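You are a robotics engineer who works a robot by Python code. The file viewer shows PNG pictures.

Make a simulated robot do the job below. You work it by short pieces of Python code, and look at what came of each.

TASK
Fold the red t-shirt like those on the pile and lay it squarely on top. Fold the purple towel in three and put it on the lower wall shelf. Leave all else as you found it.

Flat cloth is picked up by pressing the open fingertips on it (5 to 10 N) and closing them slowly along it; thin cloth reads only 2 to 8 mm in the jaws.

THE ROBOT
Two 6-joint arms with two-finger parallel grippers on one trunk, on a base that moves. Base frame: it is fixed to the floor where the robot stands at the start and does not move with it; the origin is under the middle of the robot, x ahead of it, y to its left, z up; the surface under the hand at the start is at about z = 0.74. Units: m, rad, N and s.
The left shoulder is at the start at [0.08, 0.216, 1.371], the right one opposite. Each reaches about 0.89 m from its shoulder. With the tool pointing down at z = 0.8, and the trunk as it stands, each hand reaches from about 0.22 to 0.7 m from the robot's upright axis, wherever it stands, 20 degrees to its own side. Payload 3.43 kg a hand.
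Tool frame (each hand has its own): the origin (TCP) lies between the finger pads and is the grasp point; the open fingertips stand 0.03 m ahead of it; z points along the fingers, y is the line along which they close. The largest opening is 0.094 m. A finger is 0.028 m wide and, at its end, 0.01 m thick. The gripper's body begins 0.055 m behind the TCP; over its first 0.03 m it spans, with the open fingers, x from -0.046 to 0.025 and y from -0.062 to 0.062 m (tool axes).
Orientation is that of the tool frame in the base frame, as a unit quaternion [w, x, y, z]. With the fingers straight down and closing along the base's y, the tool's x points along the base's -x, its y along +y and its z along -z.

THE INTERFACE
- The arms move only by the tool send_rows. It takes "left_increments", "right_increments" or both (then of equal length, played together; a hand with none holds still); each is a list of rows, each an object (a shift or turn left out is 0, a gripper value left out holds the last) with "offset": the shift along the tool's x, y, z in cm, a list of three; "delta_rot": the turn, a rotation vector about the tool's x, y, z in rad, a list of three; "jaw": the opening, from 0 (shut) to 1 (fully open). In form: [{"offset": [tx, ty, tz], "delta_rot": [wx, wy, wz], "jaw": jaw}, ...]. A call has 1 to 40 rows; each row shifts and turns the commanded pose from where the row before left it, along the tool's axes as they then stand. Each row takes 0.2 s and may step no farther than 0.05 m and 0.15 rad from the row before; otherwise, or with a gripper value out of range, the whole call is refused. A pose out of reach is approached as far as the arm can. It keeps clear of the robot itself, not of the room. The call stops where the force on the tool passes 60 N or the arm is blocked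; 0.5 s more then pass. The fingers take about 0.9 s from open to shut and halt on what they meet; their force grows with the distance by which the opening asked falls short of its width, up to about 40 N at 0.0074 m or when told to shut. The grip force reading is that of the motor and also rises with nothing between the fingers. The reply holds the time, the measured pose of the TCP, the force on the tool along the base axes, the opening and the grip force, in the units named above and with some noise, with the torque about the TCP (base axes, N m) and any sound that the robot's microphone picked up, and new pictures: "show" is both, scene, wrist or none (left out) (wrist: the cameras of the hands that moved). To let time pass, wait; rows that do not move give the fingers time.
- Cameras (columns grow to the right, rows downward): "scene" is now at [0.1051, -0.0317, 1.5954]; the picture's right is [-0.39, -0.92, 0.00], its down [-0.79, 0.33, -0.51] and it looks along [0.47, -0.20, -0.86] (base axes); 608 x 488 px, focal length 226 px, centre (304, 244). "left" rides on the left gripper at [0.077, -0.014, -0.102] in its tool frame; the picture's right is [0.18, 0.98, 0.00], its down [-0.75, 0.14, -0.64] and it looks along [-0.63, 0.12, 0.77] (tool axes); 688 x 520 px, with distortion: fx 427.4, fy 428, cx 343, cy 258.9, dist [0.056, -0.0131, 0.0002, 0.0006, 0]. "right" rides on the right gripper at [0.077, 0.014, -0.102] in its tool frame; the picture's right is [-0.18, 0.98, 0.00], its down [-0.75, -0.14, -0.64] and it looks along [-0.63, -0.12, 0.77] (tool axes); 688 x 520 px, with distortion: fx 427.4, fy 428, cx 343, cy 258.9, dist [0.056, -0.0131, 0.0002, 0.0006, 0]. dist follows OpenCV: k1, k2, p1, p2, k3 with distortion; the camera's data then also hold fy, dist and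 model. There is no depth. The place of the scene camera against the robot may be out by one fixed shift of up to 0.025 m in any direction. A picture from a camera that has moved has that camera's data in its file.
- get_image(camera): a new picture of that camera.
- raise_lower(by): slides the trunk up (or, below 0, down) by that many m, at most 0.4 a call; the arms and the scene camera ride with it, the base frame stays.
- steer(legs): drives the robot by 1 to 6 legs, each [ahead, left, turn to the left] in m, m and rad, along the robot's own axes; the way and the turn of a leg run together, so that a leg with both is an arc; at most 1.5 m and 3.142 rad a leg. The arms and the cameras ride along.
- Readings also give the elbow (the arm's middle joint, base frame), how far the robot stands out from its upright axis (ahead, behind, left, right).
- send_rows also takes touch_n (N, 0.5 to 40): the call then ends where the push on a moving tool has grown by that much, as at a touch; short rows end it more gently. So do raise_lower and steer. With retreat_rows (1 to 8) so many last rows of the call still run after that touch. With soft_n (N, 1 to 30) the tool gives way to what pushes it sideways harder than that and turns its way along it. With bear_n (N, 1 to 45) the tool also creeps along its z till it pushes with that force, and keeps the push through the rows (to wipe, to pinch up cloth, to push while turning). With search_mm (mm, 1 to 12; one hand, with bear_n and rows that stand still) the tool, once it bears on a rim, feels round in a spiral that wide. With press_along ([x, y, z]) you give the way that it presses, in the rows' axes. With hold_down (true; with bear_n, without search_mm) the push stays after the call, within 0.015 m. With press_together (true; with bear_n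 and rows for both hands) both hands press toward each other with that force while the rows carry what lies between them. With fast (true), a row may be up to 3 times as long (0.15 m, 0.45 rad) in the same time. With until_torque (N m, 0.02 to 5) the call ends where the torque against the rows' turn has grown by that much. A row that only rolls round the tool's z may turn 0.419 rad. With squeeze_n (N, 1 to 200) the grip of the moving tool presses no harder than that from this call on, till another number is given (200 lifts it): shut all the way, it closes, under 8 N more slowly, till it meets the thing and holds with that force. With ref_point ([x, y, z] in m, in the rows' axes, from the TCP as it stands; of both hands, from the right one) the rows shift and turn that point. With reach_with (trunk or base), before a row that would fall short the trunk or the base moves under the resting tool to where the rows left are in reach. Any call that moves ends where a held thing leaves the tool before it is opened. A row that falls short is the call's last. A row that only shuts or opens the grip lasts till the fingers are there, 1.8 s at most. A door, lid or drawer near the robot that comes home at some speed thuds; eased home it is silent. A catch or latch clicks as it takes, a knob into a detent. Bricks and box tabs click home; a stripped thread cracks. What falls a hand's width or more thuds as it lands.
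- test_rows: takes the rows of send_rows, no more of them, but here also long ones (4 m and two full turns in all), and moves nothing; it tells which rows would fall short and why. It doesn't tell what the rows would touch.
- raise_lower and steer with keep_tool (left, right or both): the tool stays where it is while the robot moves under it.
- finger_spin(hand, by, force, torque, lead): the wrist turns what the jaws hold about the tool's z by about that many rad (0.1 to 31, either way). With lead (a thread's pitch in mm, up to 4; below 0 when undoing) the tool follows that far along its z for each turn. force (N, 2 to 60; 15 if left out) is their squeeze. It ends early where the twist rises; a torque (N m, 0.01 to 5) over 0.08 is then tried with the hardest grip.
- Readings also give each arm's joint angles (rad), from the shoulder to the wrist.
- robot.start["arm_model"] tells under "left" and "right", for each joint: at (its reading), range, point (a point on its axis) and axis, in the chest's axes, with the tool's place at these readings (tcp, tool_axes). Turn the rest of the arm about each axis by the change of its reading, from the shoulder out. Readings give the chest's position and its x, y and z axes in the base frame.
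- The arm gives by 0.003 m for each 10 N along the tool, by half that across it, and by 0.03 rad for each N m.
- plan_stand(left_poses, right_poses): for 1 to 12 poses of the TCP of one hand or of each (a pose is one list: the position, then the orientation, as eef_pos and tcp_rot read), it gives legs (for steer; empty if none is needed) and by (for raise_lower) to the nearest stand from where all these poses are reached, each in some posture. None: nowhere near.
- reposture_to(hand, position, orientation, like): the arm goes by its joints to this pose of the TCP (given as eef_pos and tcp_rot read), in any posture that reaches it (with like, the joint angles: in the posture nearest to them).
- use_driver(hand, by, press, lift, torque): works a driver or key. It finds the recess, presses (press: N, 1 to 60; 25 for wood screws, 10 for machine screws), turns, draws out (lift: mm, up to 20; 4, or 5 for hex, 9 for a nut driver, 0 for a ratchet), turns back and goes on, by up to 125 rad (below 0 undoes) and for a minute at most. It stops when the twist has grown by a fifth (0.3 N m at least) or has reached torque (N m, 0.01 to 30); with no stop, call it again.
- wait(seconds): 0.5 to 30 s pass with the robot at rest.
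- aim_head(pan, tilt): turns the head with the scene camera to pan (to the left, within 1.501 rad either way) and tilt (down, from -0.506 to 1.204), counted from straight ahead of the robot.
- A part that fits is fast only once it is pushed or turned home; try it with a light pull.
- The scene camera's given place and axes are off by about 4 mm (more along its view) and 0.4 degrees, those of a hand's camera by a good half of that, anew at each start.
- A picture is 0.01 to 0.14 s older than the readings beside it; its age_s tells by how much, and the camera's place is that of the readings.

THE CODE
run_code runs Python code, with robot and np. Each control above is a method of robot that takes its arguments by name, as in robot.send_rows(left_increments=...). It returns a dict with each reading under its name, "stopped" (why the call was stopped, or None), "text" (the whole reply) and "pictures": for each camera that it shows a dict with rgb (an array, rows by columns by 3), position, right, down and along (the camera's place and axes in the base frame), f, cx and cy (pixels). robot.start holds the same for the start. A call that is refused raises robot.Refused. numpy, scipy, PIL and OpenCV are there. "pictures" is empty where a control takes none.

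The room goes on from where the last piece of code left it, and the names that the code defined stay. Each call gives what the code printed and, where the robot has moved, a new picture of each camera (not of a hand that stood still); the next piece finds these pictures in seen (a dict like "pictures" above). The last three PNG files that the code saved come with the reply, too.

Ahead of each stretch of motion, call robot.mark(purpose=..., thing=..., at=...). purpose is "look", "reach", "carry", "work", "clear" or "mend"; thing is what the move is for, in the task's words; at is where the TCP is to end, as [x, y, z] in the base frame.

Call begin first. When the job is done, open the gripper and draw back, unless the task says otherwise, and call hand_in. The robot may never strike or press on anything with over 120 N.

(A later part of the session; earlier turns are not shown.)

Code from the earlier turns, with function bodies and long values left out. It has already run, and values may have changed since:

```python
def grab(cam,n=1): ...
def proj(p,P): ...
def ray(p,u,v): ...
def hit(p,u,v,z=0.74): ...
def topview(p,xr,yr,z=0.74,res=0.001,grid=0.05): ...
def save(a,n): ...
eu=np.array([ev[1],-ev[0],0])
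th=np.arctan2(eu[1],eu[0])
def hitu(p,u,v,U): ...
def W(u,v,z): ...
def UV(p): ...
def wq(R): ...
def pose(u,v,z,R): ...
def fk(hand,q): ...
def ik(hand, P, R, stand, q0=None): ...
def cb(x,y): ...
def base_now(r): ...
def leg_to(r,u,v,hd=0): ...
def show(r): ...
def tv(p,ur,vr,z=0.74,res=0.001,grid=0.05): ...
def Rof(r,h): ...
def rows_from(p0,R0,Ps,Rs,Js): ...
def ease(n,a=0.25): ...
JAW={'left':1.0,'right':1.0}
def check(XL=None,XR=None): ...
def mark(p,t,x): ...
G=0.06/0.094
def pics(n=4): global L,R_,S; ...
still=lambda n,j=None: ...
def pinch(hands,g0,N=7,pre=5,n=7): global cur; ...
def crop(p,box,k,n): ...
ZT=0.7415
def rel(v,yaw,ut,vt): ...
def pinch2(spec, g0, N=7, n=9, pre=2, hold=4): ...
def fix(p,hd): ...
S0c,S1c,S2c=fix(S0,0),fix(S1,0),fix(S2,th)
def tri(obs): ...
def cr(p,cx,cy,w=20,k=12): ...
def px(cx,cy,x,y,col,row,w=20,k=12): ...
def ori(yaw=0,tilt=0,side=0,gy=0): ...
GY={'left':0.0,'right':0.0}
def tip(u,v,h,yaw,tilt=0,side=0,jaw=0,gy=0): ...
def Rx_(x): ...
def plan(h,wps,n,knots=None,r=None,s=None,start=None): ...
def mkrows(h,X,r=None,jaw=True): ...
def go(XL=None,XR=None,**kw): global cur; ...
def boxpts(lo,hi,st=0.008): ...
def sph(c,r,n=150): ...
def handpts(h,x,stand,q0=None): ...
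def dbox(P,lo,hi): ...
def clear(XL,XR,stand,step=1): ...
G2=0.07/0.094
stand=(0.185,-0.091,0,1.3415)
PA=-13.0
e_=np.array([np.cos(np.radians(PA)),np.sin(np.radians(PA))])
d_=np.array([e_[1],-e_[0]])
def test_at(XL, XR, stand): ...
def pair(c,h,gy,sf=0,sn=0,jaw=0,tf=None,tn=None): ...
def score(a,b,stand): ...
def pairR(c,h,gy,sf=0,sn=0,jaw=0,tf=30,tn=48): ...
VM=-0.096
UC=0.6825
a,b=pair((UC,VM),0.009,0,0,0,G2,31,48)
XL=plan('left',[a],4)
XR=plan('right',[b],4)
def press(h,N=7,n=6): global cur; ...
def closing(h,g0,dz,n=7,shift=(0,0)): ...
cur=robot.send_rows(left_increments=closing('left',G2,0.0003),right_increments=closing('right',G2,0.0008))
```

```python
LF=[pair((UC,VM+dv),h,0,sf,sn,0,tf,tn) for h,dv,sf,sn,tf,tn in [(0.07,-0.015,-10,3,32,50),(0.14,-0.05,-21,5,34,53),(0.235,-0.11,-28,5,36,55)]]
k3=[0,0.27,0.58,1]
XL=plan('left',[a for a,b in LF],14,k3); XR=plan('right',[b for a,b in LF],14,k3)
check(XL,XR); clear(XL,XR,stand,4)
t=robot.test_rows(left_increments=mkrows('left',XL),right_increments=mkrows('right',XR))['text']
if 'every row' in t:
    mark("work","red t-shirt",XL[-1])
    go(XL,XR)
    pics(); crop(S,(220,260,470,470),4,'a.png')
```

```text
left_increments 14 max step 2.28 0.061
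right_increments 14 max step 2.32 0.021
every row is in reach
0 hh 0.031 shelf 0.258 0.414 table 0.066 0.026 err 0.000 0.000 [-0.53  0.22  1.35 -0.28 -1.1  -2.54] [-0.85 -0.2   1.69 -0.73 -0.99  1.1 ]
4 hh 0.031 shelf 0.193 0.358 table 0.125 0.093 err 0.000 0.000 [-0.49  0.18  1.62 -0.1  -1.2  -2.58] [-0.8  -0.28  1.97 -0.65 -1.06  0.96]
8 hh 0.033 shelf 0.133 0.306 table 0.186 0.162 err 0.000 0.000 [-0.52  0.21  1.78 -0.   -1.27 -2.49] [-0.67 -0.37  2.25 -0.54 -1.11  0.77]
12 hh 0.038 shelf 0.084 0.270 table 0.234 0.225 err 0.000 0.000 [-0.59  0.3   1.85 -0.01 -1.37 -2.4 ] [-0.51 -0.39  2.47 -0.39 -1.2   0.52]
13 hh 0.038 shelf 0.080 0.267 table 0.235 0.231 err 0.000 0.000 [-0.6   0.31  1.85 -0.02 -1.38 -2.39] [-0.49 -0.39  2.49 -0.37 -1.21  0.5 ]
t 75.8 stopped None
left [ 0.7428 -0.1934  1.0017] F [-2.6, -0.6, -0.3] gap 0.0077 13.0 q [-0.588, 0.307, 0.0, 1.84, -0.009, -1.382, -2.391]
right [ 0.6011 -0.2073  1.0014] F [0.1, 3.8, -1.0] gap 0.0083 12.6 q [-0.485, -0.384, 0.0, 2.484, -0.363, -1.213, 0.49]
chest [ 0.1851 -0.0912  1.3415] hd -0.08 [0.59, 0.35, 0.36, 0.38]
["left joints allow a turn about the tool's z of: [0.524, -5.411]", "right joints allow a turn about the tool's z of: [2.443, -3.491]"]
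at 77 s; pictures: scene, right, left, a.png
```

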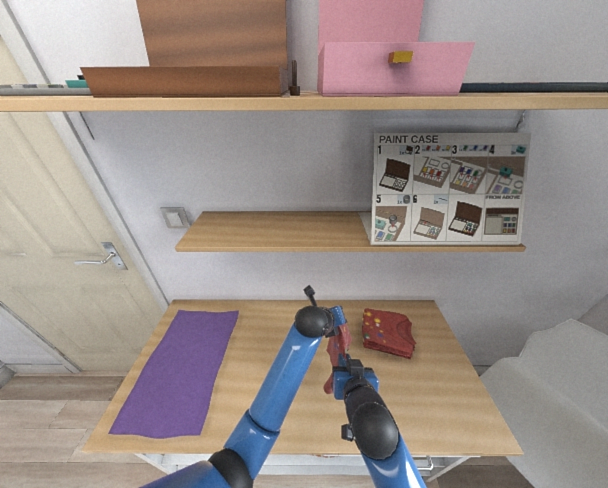

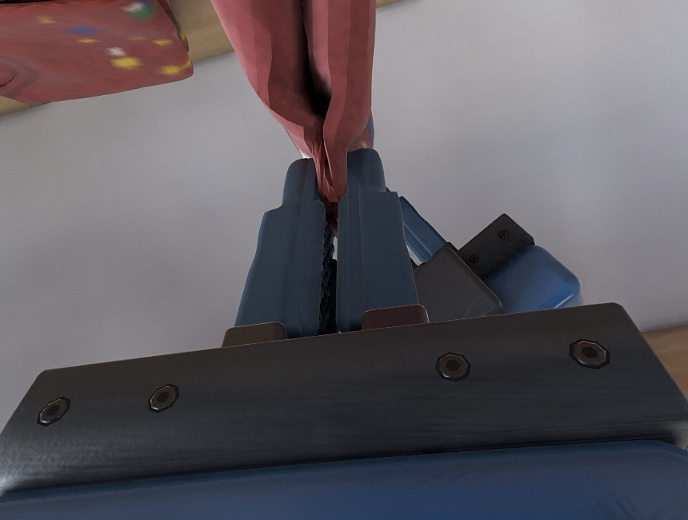

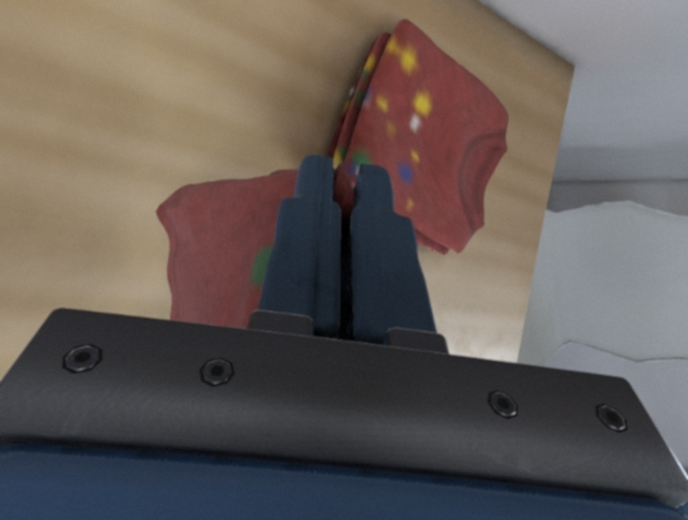

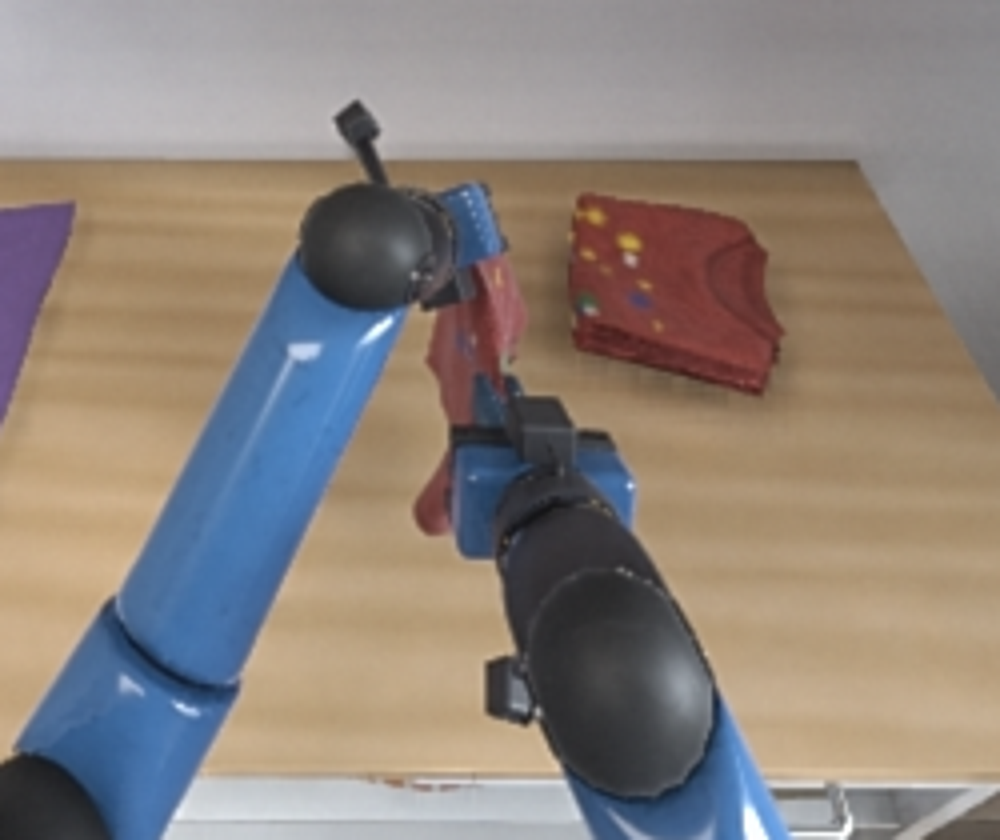

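```python
sc=lambda x,y:(220+x/4-.5,260+y/4-.5)
print(tri([(L,422,104),(R_,126,63),(S,*sc(629,243))]))
print(tri([(L,408,59),(R_,171,70),(S,*sc(594,216))]))
print(tri([(L,406,173),(R_,83,31),(S,*sc(640,299))]))
print(tri([(L,415,123),(R_,117,51),(S,*sc(630,260))]))
save(np.hstack([tv(L,(0.70,1.0),(-0.6,-0.3),0.798,0.0005,0.02),tv(S,(0.70,1.0),(-0.6,-0.3),0.798,0.0005,0.02)]),'b.png')
for z in (0.79,0.81,0.83,0.85): print(z,UV(hit(L,157,210,z)).round(3),UV(hit(S,*sc(428,360),z)).round(3),UV(hit(S,*sc(432,533),z)).round(3))
```

```text
(array([ 0.878, -0.401,  0.797]), [array([ 3. , -4.3]), array([0.7, 1.6]), array([-0.1,  1.4])])
(array([ 0.909, -0.372,  0.8  ]), [array([ 2.7, -5.3]), array([1.1, 1.6]), array([0.2, 1.5])])
(array([ 0.812, -0.393,  0.799]), [array([ 2.9, -3.8]), array([1.6, 2.8]), array([-0.1,  1.6])])
(array([ 0.86 , -0.397,  0.794]), [array([ 2.1, -4. ]), array([0.2, 2.4]), array([-0.1,  1.4])])
0.79 [ 0.74  -0.182  0.79 ] [ 0.762 -0.183  0.79 ] [ 0.616 -0.174  0.79 ]
0.81 [ 0.74  -0.178  0.81 ] [ 0.75  -0.181  0.81 ] [ 0.609 -0.172  0.81 ]
0.83 [ 0.741 -0.174  0.83 ] [ 0.739 -0.179  0.83 ] [ 0.601 -0.171  0.83 ]
0.85 [ 0.741 -0.17   0.85 ] [ 0.728 -0.177  0.85 ] [ 0.593 -0.169  0.85 ]
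at 77 s; pictures: b.png
```

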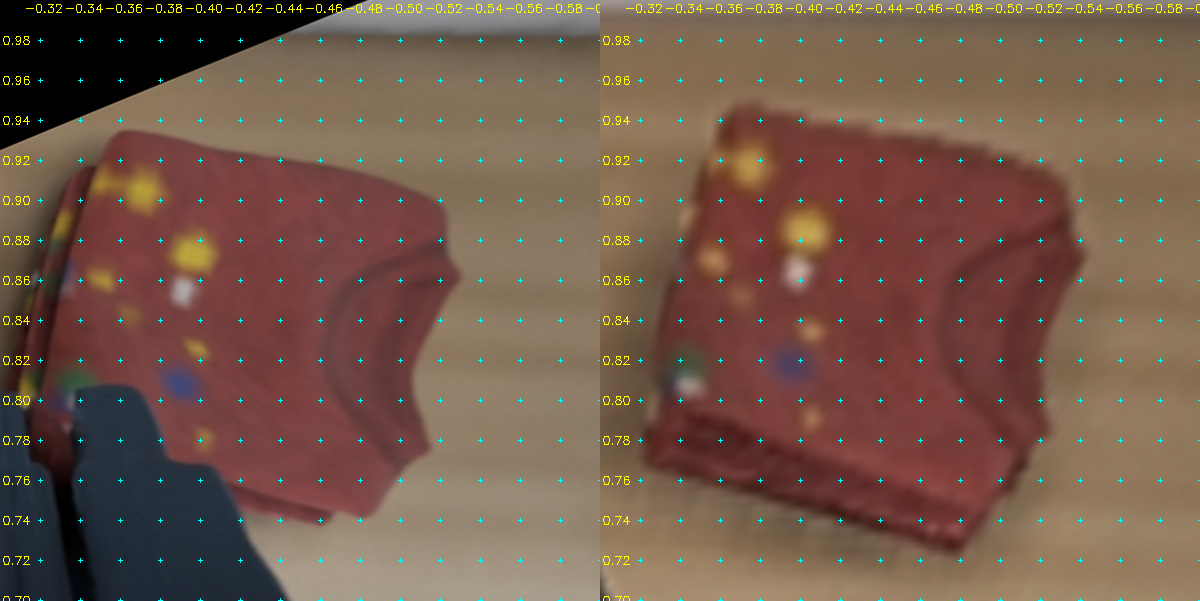

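```python
Fc=np.array([0.865,-0.343]); HP=0.797-ZT
leg=leg_to(cur,0.185,-0.17,-25); print(leg)
mark("carry","red t-shirt",[0.64,-0.50,1.0])
h0=base_now(cur)[1]
cur=robot.steer(legs=[leg]); show(cur)
dh=np.degrees(base_now(cur)[1]-h0)
for h in GY: GY[h]+=dh
c,hd=base_now(cur); stand=(UV(c)[0],UV(c)[1],np.degrees(hd-th),c[2]); print(stand,GY)
def pics(n=4):
    global S,L,R_
    S=fix(grab('scene',8),base_now(cur)[1]); L=grab('left',n); R_=grab('right',n)
pics(); crop(S,(180,260,430,470),4,'a.png')
LAY=[(0.235,0.174,-28,5,36,55),(0.203,0.150,-28,4,35,54),(0.14,0.113,-27,1,34,53),(0.08,0.068,-26,-5,32,51),(0.028,0.027,-25,-12,31,49)]
LY=[pair(Fc+d_*s,HP+h,PA,sf,sn,0,tf,tn) for s,h,sf,sn,tf,tn in LAY]
clear([a for a,b in LY],[b for a,b in LY],stand); test_at([a for a,b in LY],[b for a,b in LY],stand)
```

```text
[0.01714576488214144, -0.07755518726908707, -0.4350172390714869]
t 79.5 stopped None
left [ 0.6487 -0.4971  1.0013] F [-1.7, 0.0, 0.2] gap 0.0075 12.5 q [-0.588, 0.307, 0.0, 1.84, -0.009, -1.381, -2.389]
right [ 0.5141 -0.4508  1.0011] F [5.1, 2.6, -0.8] gap 0.0082 12.3 q [-0.483, -0.384, 0.0, 2.484, -0.363, -1.211, 0.489]
chest [ 0.1848 -0.1712  1.3415] hd -24.82 [0.59, 0.38, 0.37, 0.36]
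(np.float64(0.18476311736530474), np.float64(-0.17123536568552253), np.float64(-24.81946558813968), np.float64(1.3415)) {'left': np.float64(-24.744117402369415), 'right': np.float64(-24.744117402369415)}
0 hh 0.046 shelf 0.033 0.160 table 0.246 0.224 err 0.000 0.000 [-0.39  0.9   0.78 -0.02 -0.91 -2.37] [-0.13  0.24  1.83  0.13 -1.11 -0.03]
1 hh 0.047 shelf 0.046 0.174 table 0.223 0.203 err 0.000 0.000 [-0.35  0.83  0.85  0.03 -0.92 -2.44] [-0.21  0.22  1.78  0.05 -1.06  0.03]
2 hh 0.046 shelf 0.074 0.197 table 0.189 0.168 err 0.000 0.000 [-0.26  0.72  0.97  0.11 -0.95 -2.56] [-0.37  0.22  1.68 -0.15 -0.98  0.2 ]
3 hh 0.048 shelf 0.112 0.229 table 0.148 0.127 err 0.000 0.000 [-0.16  0.65  0.96  0.2  -0.93 -2.71] [-0.54  0.27  1.48 -0.39 -0.93  0.38]
4 hh 0.035 shelf 0.150 0.244 table 0.109 0.090 err 0.000 0.000 [-0.07  0.62  0.89  0.27 -0.88 -2.85] [-0.67  0.37  1.22 -0.62 -0.92  0.58]
every row is in reach
at 82 s; pictures: scene, right, left, a.png
```

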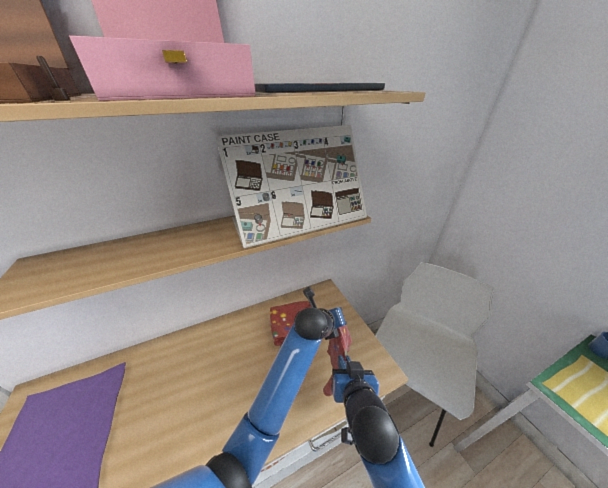

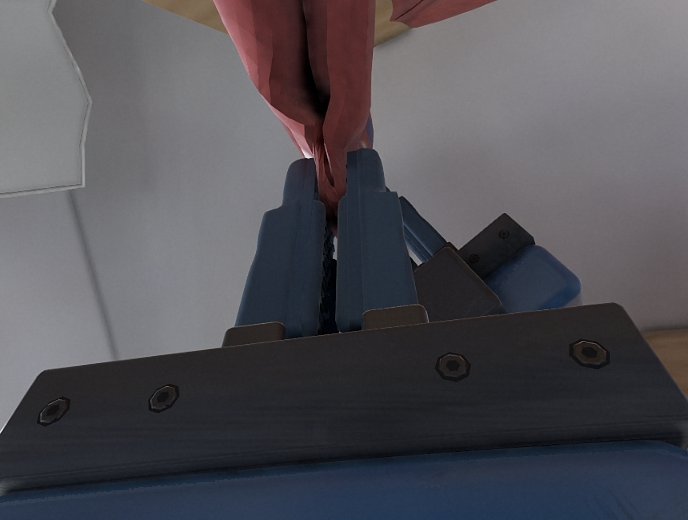

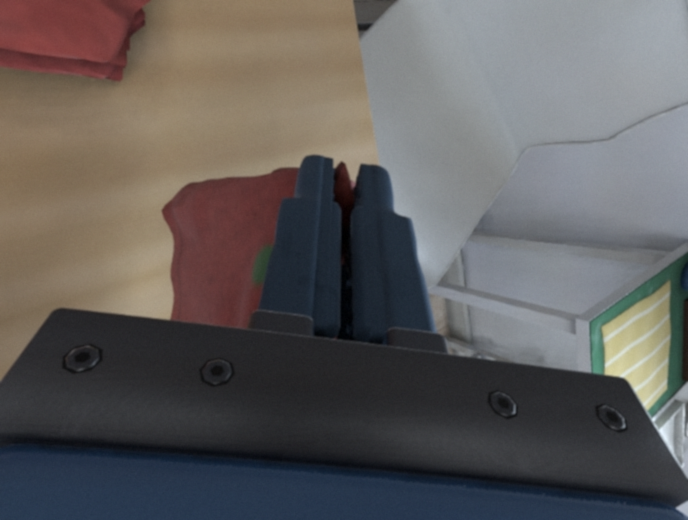

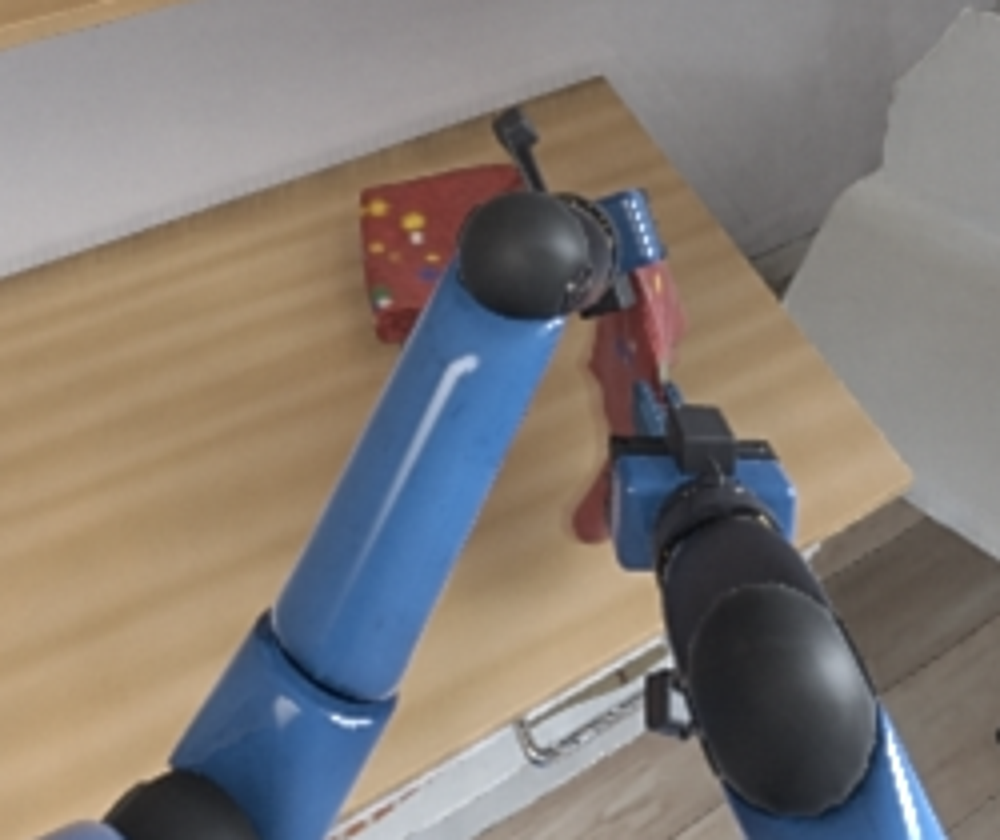

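```python
mid=pair((0.72,-0.548),HP+0.177,-17.5,-28,5,0,36,55)
XL=plan('left',[mid[0],LY[0][0]],13,[0,0.58,1]); XR=plan('right',[mid[1],LY[0][1]],13,[0,0.58,1])
check(XL,XR); print(np.linalg.norm(XL[:,:3]-XR[:,:3],axis=1).round(4))
mark("carry","red t-shirt",XL[-1])
go(XL,XR)
pics(2); crop(S,(200,230,450,440),4,'a.png')
save(tv(L,(0.70,1.0),(-0.65,-0.3),0.798,0.0005,0.02),'b.png')
```

```text
left_increments 13 max step 2.36 0.021
right_increments 13 max step 2.41 0.021
every row is in reach
[0.1424 0.1424 0.1424 0.1425 0.1425 0.1425 0.1425 0.1425 0.1425 0.1425
 0.1425 0.1425 0.1425]
t 85.7 stopped None
left [ 0.8731 -0.5732  0.9996] F [-2.0, -1.2, 0.5] gap 0.0075 12.0 q [-0.394, 0.906, 0.0, 0.778, -0.021, -0.909, -2.379]
right [ 0.7315 -0.5531  0.9985] F [2.1, 3.9, -0.1] gap 0.0083 12.0 q [-0.127, 0.234, 0.0, 1.831, 0.126, -1.105, -0.031]
chest [ 0.1856 -0.17    1.3415] hd -24.8 [0.82, 0.38, 0.37, 0.36]
["left joints allow a turn about the tool's z of: [0.524, -5.236]", "right joints allow a turn about the tool's z of: [2.967, -2.967]"]
at 86 s; pictures: scene, right, left, a.png, b.png
```

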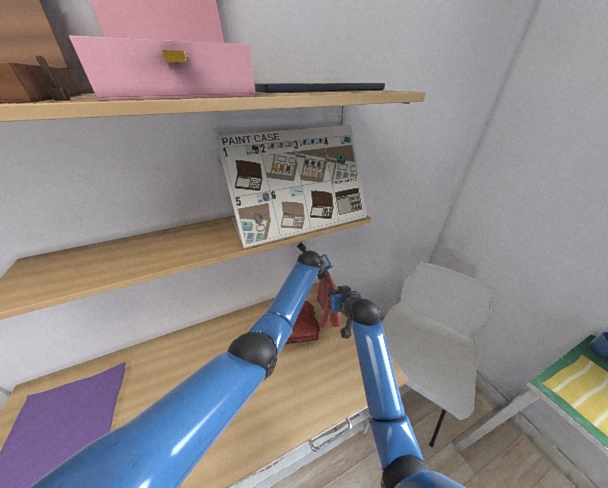

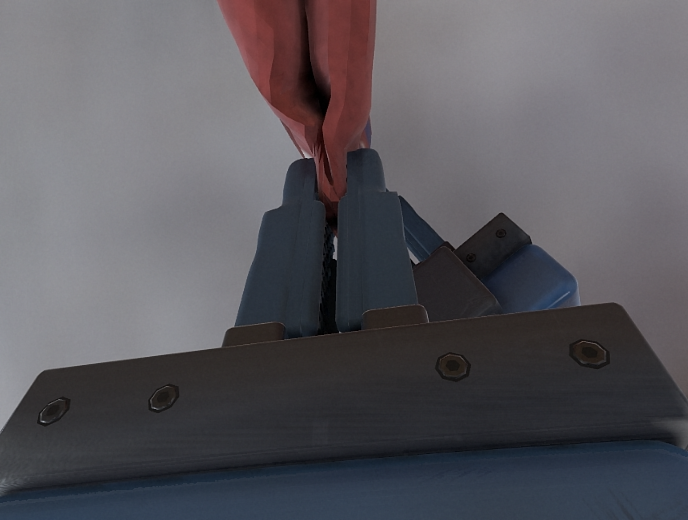

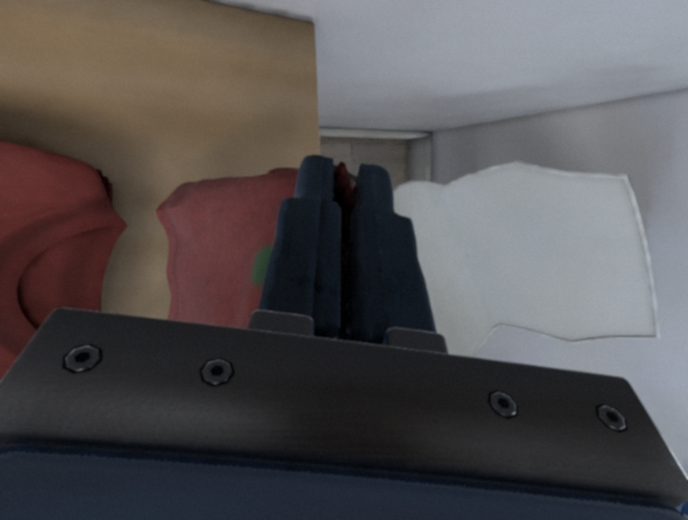

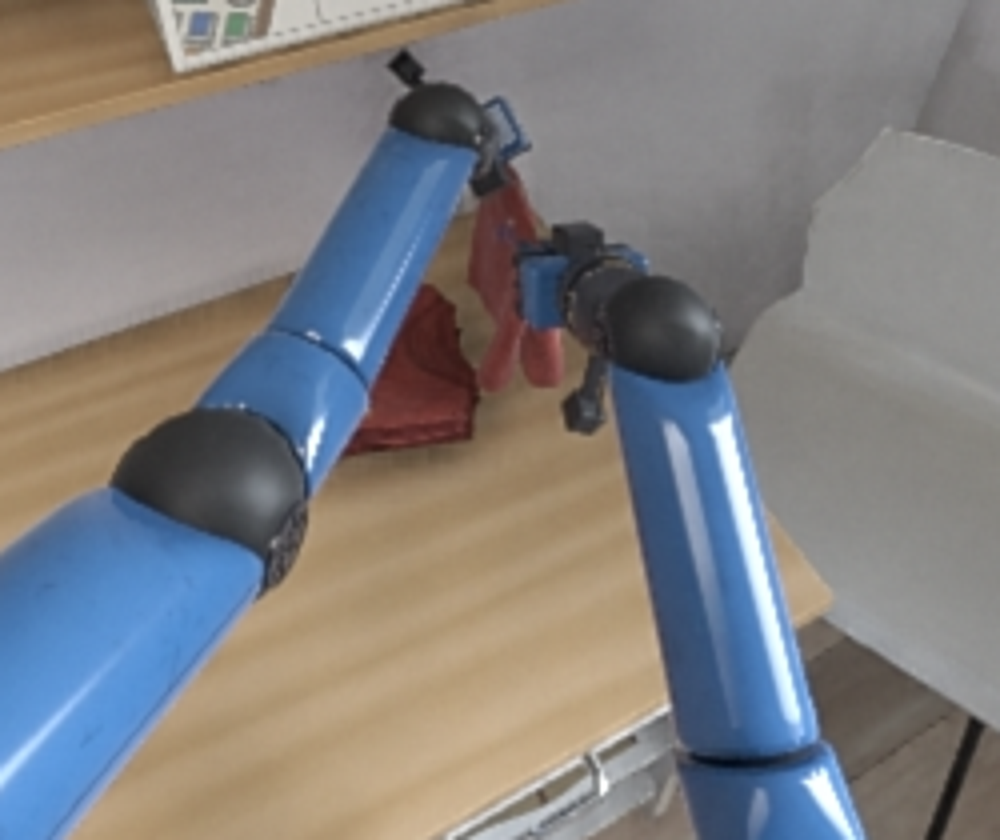

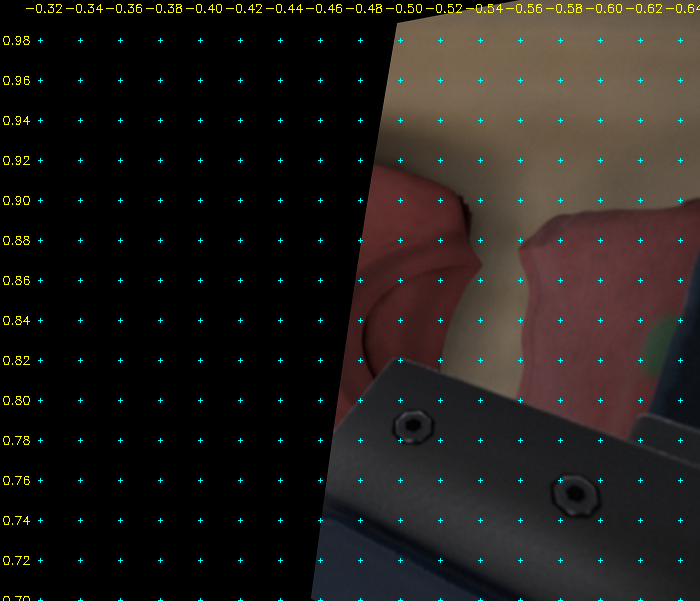

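```python
Fc=np.array([0.867,-0.345])
LAY=[(0.198,0.152,-28,4,35,54),(0.138,0.113,-27,1,34,53),(0.08,0.068,-26,-5,32,51),(0.03,0.029,-25,-12,31,49)]
LY=[pair(Fc+d_*s,HP+h,PA,sf,sn,0,tf,tn) for s,h,sf,sn,tf,tn in LAY]
k4=[0,0.17,0.45,0.74,1]
XL=plan('left',[a for a,b in LY],17,k4); XR=plan('right',[b for a,b in LY],17,k4)
check(XL,XR)
mark("carry","red t-shirt",XL[-1])
go(XL,XR)
pics(2); crop(S,(200,230,450,440),4,'a.png')
save(np.hstack([tv(L,(0.70,1.0),(-0.6,-0.3),0.81,0.0005,0.02),tv(S,(0.70,1.0),(-0.6,-0.3),0.81,0.0005,0.02)]),'b.png')
```

```text
left_increments 17 max step 1.84 0.011
right_increments 17 max step 1.87 0.033
every row is in reach
t 89.7 stopped None
left [ 0.9211 -0.377   0.8556] F [-1.1, 0.4, 0.3] gap 0.0075 12.3 q [-0.077, 0.628, 0.0, 0.885, 0.272, -0.878, -2.836]
right [ 0.7809 -0.3514  0.8559] F [1.1, 3.7, 2.0] gap 0.0082 12.0 q [-0.661, 0.361, 0.0, 1.239, -0.595, -0.929, 0.548]
chest [ 0.1855 -0.1698  1.3415] hd -24.8 [0.78, 0.38, 0.37, 0.36]
["left joints allow a turn about the tool's z of: [0.175, -5.76]", "right joints allow a turn about the tool's z of: [2.094, -3.491]"]
at 90 s; pictures: scene, right, left, a.png, b.png
```

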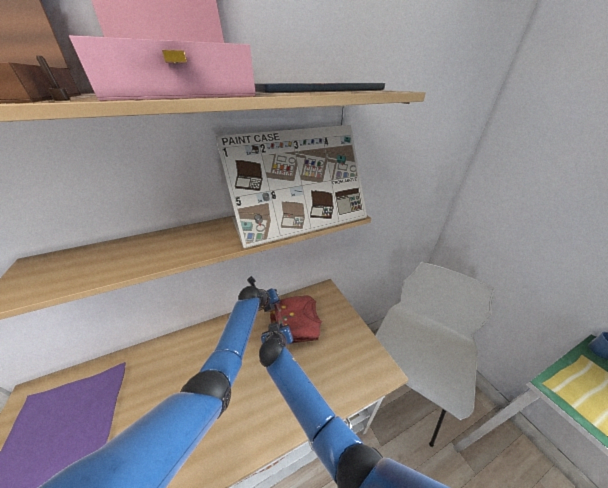

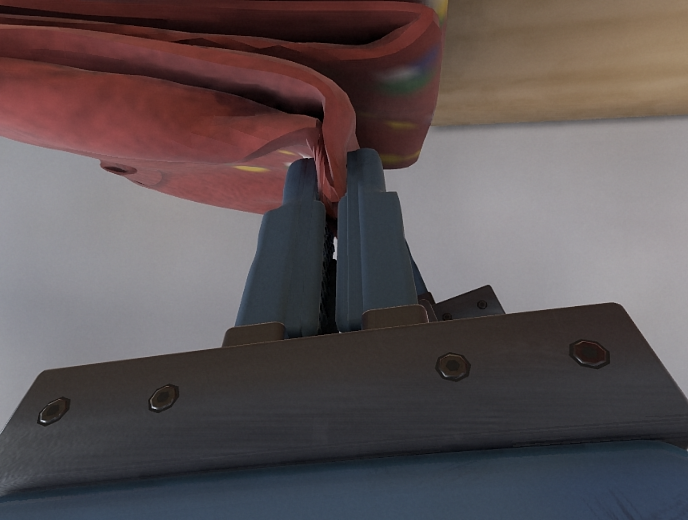

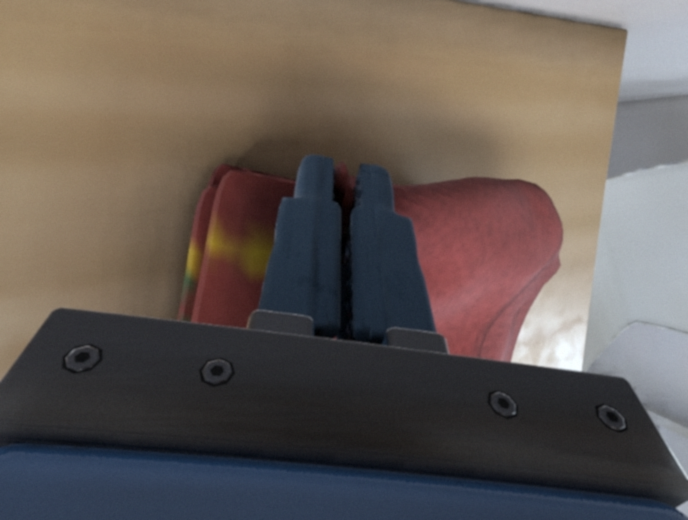

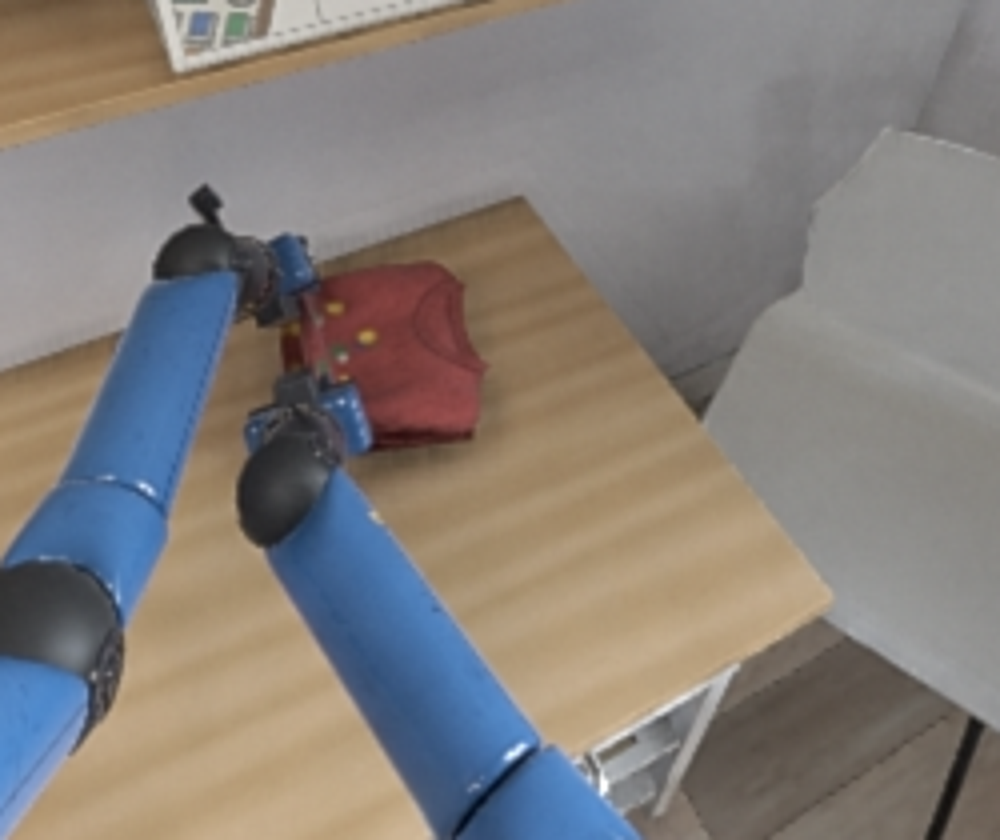

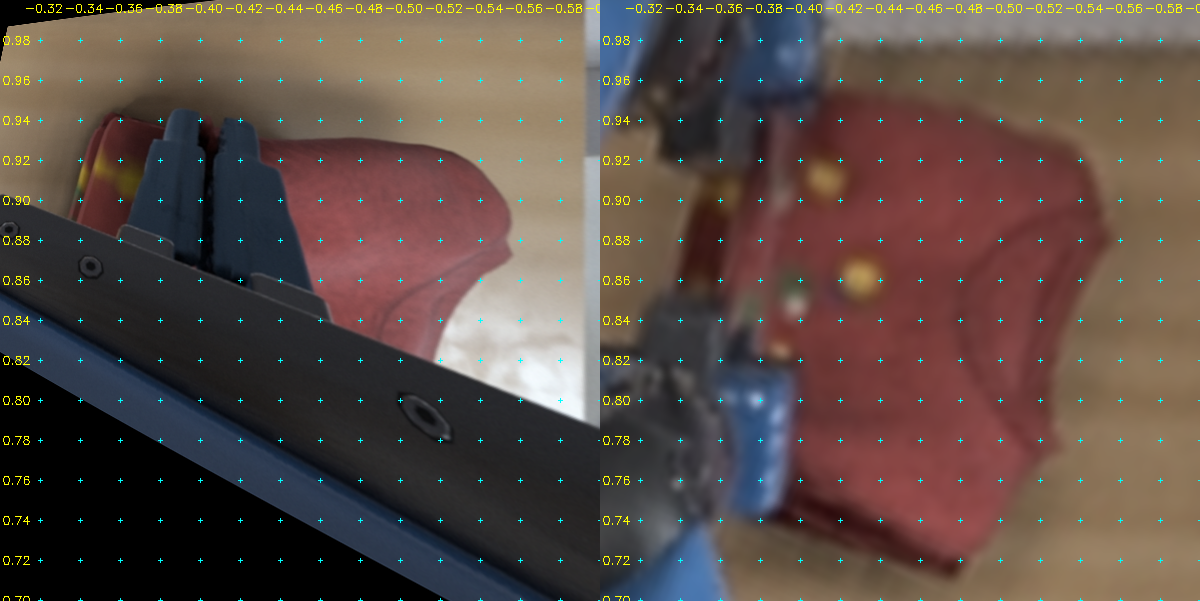

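```python
def relbase(f,l,z,yaw,jaw,tilt=0):
    a=np.radians(stand[2]); return [stand[0]+f*np.cos(a)-l*np.sin(a),stand[1]+f*np.sin(a)+l*np.cos(a),z,yaw,tilt,0,jaw,stand[2]]
r1=pair(Fc+d_*0.017,HP+0.029,PA,-25,-12,0.3,31,49)
r2=pair(Fc+d_*0.004-e_*0.004,HP+0.04,PA,-25,-12,0.34,31,49)
r3=pair(Fc-d_*0.018-e_*0.03,HP+0.075,PA,-22,-8,0.42,31,48)
l4=tip(0.80,-0.285,0.15,-140,18,-11,0.55,-18); q4=tip(0.665,-0.39,0.135,42,26,0,0.55,-18)
lE=relbase(0.515,0.125,0.865,-90,G); rE=relbase(0.515,-0.12,0.865,90,G)
kn=[0,0.11,0.2,0.34,0.67,1]; n=22
XL=plan('left',[r1[0],r2[0],r3[0],l4,lE],n,kn,s=np.arange(1,n+1)/n); XR=plan('right',[r1[1],r2[1],r3[1],q4,rE],n,kn,s=np.arange(1,n+1)/n)
check(XL,XR); clear(XL,XR,stand,2); print(np.round(lE,3),np.round(rE,3))
```

```text
left_increments 22 max step 1.9 0.125
right_increments 22 max step 2.37 0.13
every row is in reach
0 hh 0.034 shelf 0.148 0.240 table 0.111 0.092 err 0.000 0.000 [-0.07  0.63  0.88  0.28 -0.88 -2.85] [-0.67  0.38  1.21 -0.62 -0.93  0.58]
2 hh 0.030 shelf 0.146 0.238 table 0.113 0.093 err 0.000 0.000 [-0.05  0.61  0.92  0.29 -0.91 -2.87] [-0.69  0.39  1.19 -0.63 -0.94  0.6 ]
4 hh 0.023 shelf 0.131 0.228 table 0.129 0.109 err 0.000 0.000 [-0.03  0.57  1.05  0.28 -0.99 -2.87] [-0.72  0.39  1.24 -0.62 -0.99  0.6 ]
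6 hh 0.018 shelf 0.101 0.217 table 0.157 0.139 err 0.000 0.000 [-0.02  0.5   1.25  0.23 -1.13 -2.84] [-0.76  0.36  1.38 -0.57 -1.09  0.58]
8 hh 0.034 shelf 0.089 0.224 table 0.170 0.148 err 0.000 0.000 [-0.02  0.44  1.39  0.19 -1.24 -2.78] [-0.75  0.3   1.5  -0.49 -1.16  0.49]
10 hh 0.062 shelf 0.079 0.229 table 0.182 0.164 err 0.000 0.000 [-0.02  0.38  1.53  0.17 -1.39 -2.62] [-0.7   0.23  1.65 -0.38 -1.29  0.24]
12 hh 0.080 shelf 0.076 0.233 table 0.195 0.181 err 0.000 0.000 [-0.04  0.34  1.64  0.15 -1.55 -2.39] [-0.61  0.18  1.77 -0.26 -1.45 -0.09]
14 hh 0.094 shelf 0.078 0.234 table 0.206 0.187 err 0.000 0.000 [-0.06  0.31  1.7   0.12 -1.68 -2.17] [-0.53  0.17  1.83 -0.17 -1.59 -0.39]
16 hh 0.108 shelf 0.087 0.230 table 0.209 0.190 err 0.000 0.000 [-0.1   0.3   1.73  0.09 -1.77 -1.96] [-0.45  0.18  1.83 -0.11 -1.71 -0.65]
18 hh 0.123 shelf 0.103 0.224 table 0.202 0.189 err 0.000 0.000 [-0.14  0.28  1.71  0.05 -1.84 -1.73] [-0.35  0.2   1.79 -0.06 -1.8  -0.93]
20 hh 0.142 shelf 0.123 0.217 table 0.188 0.184 err 0.000 0.000 [-0.18  0.27  1.67  0.02 -1.88 -1.49] [-0.26  0.24  1.69 -0.02 -1.87 -1.21]
21 hh 0.153 shelf 0.134 0.214 table 0.180 0.180 err 0.000 0.000 [-0.21  0.27  1.63 -0.   -1.9  -1.37] [-0.22  0.27  1.63  0.   -1.9  -1.35]
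[  0.705  -0.274   0.865 -90.      0.      0.      0.638 -24.819] [  0.602  -0.496   0.865  90.      0.      0.      0.638 -24.819]
at 90 s; pictures: scene
```

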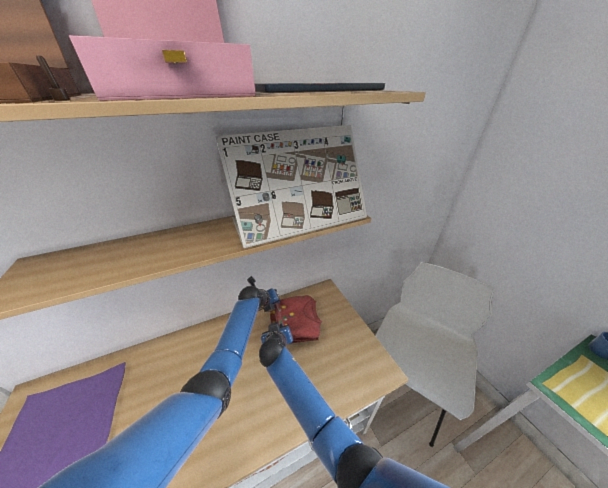

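```python
XLr,XRr=XL[9:],XR[9:]
mark("clear","red t-shirt",XL[8])
go(XL[:9],XR[:9])
pics(2); crop(S,(200,230,450,440),4,'a.png')
save(np.hstack([tv(L,(0.70,1.0),(-0.6,-0.3),0.82,0.0005,0.02),tv(S,(0.70,1.0),(-0.6,-0.3),0.82,0.0005,0.02)]),'b.png')
```

```text
t 92.4 stopped None
left [ 0.8854 -0.313   0.909 ] F [-1.7, -0.7, 1.6] gap 0.0426 0.0 q [-0.026, 0.435, 0.0, 1.4, 0.185, -1.236, -2.775]
right [ 0.745  -0.3067  0.9029] F [1.8, 3.9, 1.0] gap 0.0432 0.1 q [-0.744, 0.3, 0.0, 1.51, -0.489, -1.161, 0.492]
chest [ 0.1852 -0.1698  1.3415] hd -24.8 [0.73, 0.38, 0.37, 0.36]
["left joints allow a turn about the tool's z of: [0.175, -5.76]", "right joints allow a turn about the tool's z of: [1.745, -3.491]"]
at 92 s; pictures: scene, right, left, a.png, b.png
```

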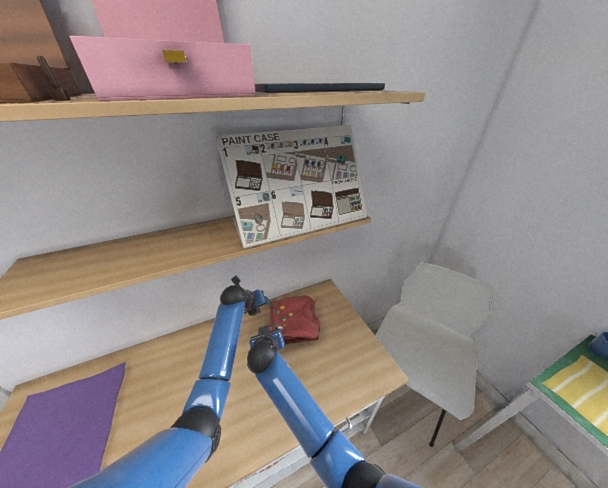

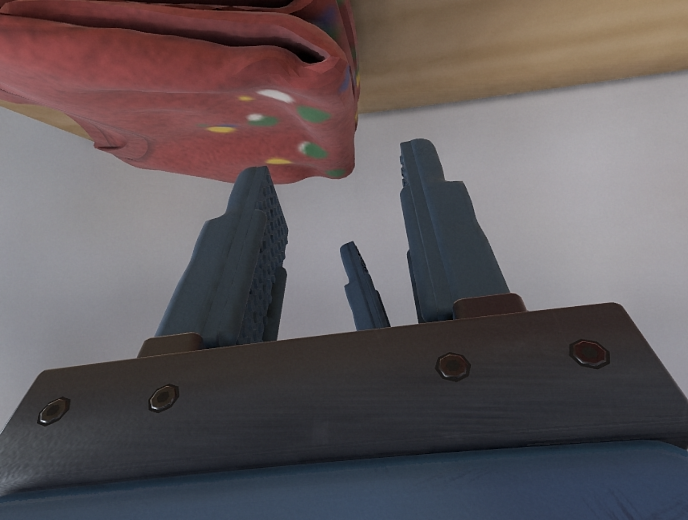

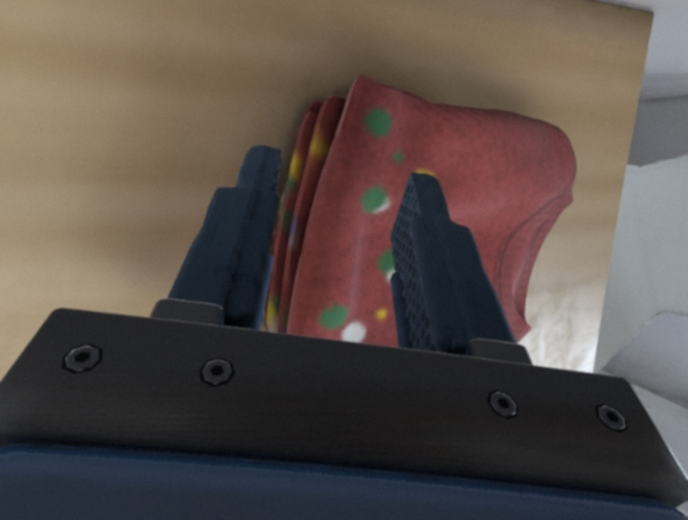

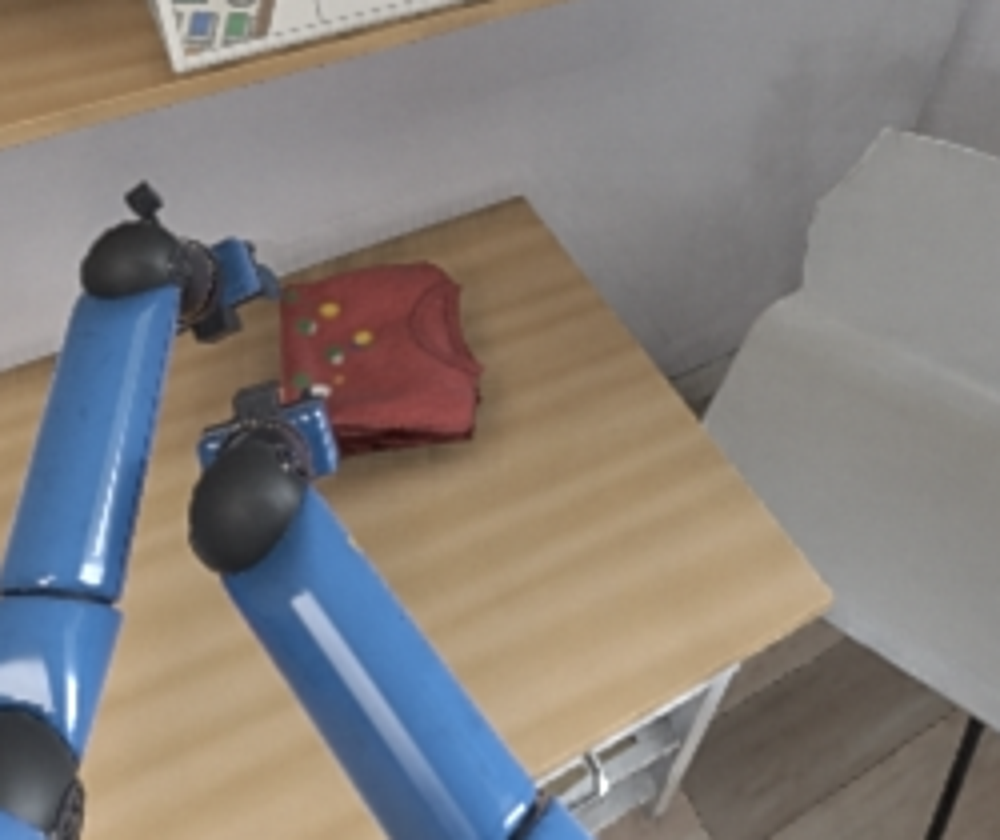

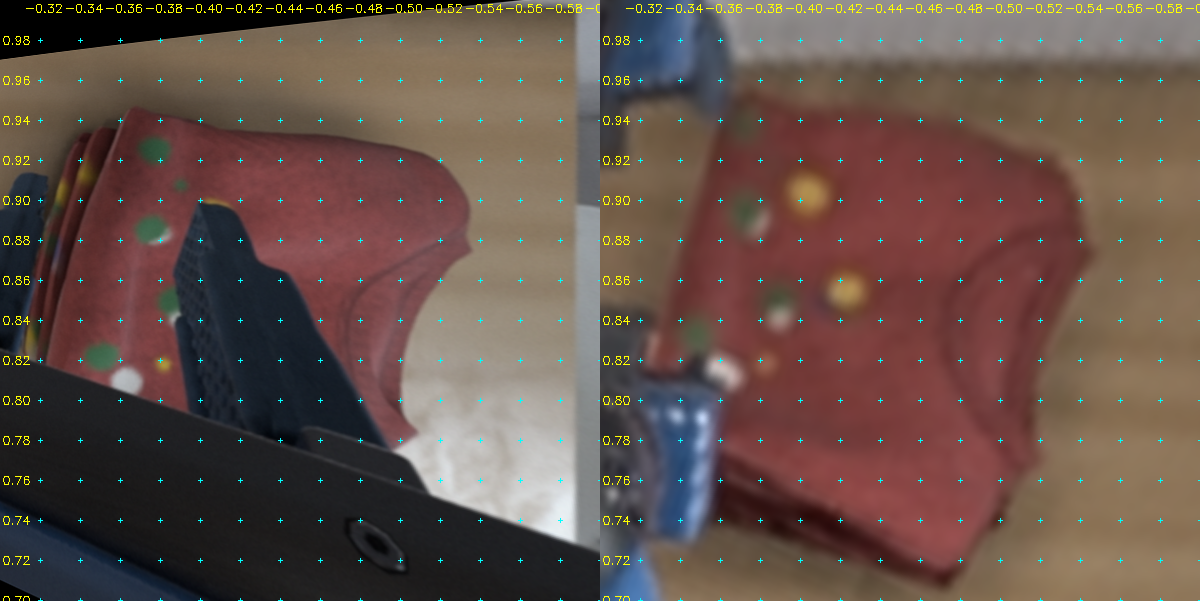

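```python
mark("clear","red t-shirt",XLr[-1])
go(XLr,XRr)
pics(2); crop(S,(200,230,450,440),4,'a.png')
def edge2(obs):
    A=[];b=[]
    for p,u,v in obs:
        d=ray(p,u,v); o=UV(p['position']); du,dz=d@eu,d[2]; A.append([dz,-du]); b.append(dz*o[0]-du*o[2])
    return np.linalg.lstsq(np.array(A),np.array(b),rcond=None)[0].round(3)
for p,c in ((S1c,300),(S2c,310),(S,200)):
    col=p['rgb'][85:140,c-2:c+3].mean(1); print([(85+i,int(x[0]-x[2])) for i,x in enumerate(col) if x[0]-x[2]>35])
```

```text
t 95.4 stopped None
left [ 0.7051 -0.2732  0.8655] F [-1.3, -1.3, 0.0] gap 0.0586 0.1 q [-0.209, 0.271, 0.0, 1.634, -0.005, -1.904, -1.363]
right [ 0.6009 -0.4958  0.8657] F [-1.7, 1.9, 1.7] gap 0.0602 0.0 q [-0.215, 0.267, 0.0, 1.637, -0.002, -1.904, -1.356]
chest [ 0.1855 -0.1702  1.3415] hd -24.8 [0.56, 0.38, 0.37, 0.36]
["left joints allow a turn about the tool's z of: [1.571, -4.363]", "right joints allow a turn about the tool's z of: [4.363, -1.571]"]
[(85, 36), (86, 51), (87, 61), (88, 64), (89, 66), (90, 68), (91, 69), (92, 70), (93, 72), (94, 73), (95, 74), (96, 74), (97, 73), (98, 72), (99, 70), (100, 69), (101, 66), (102, 64), (103, 62), (104, 61), (105, 63), (106, 66), (107, 69), (108, 69), (109, 68), (110, 67), (111, 68), (112, 67), (113, 62), (114, 46)]
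[(105, 38), (106, 44), (107, 47), (108, 46), (109, 44), (110, 45), (111, 48), (112, 51), (113, 52), (114, 54), (115, 55), (116, 56), (117, 58), (118, 63), (119, 68), (120, 70), (121, 69), (122, 69), (123, 68), (124, 69), (125, 68), (126, 68), (127, 68), (128, 66), (129, 59), (130, 41)]
[(97, 41), (98, 52), (99, 59), (100, 61), (101, 61), (102, 61), (103, 61), (104, 62), (105, 61), (106, 61), (107, 62), (108, 63), (109, 63), (110, 58), (111, 44)]
at 95 s; pictures: scene, right, left, a.png
```

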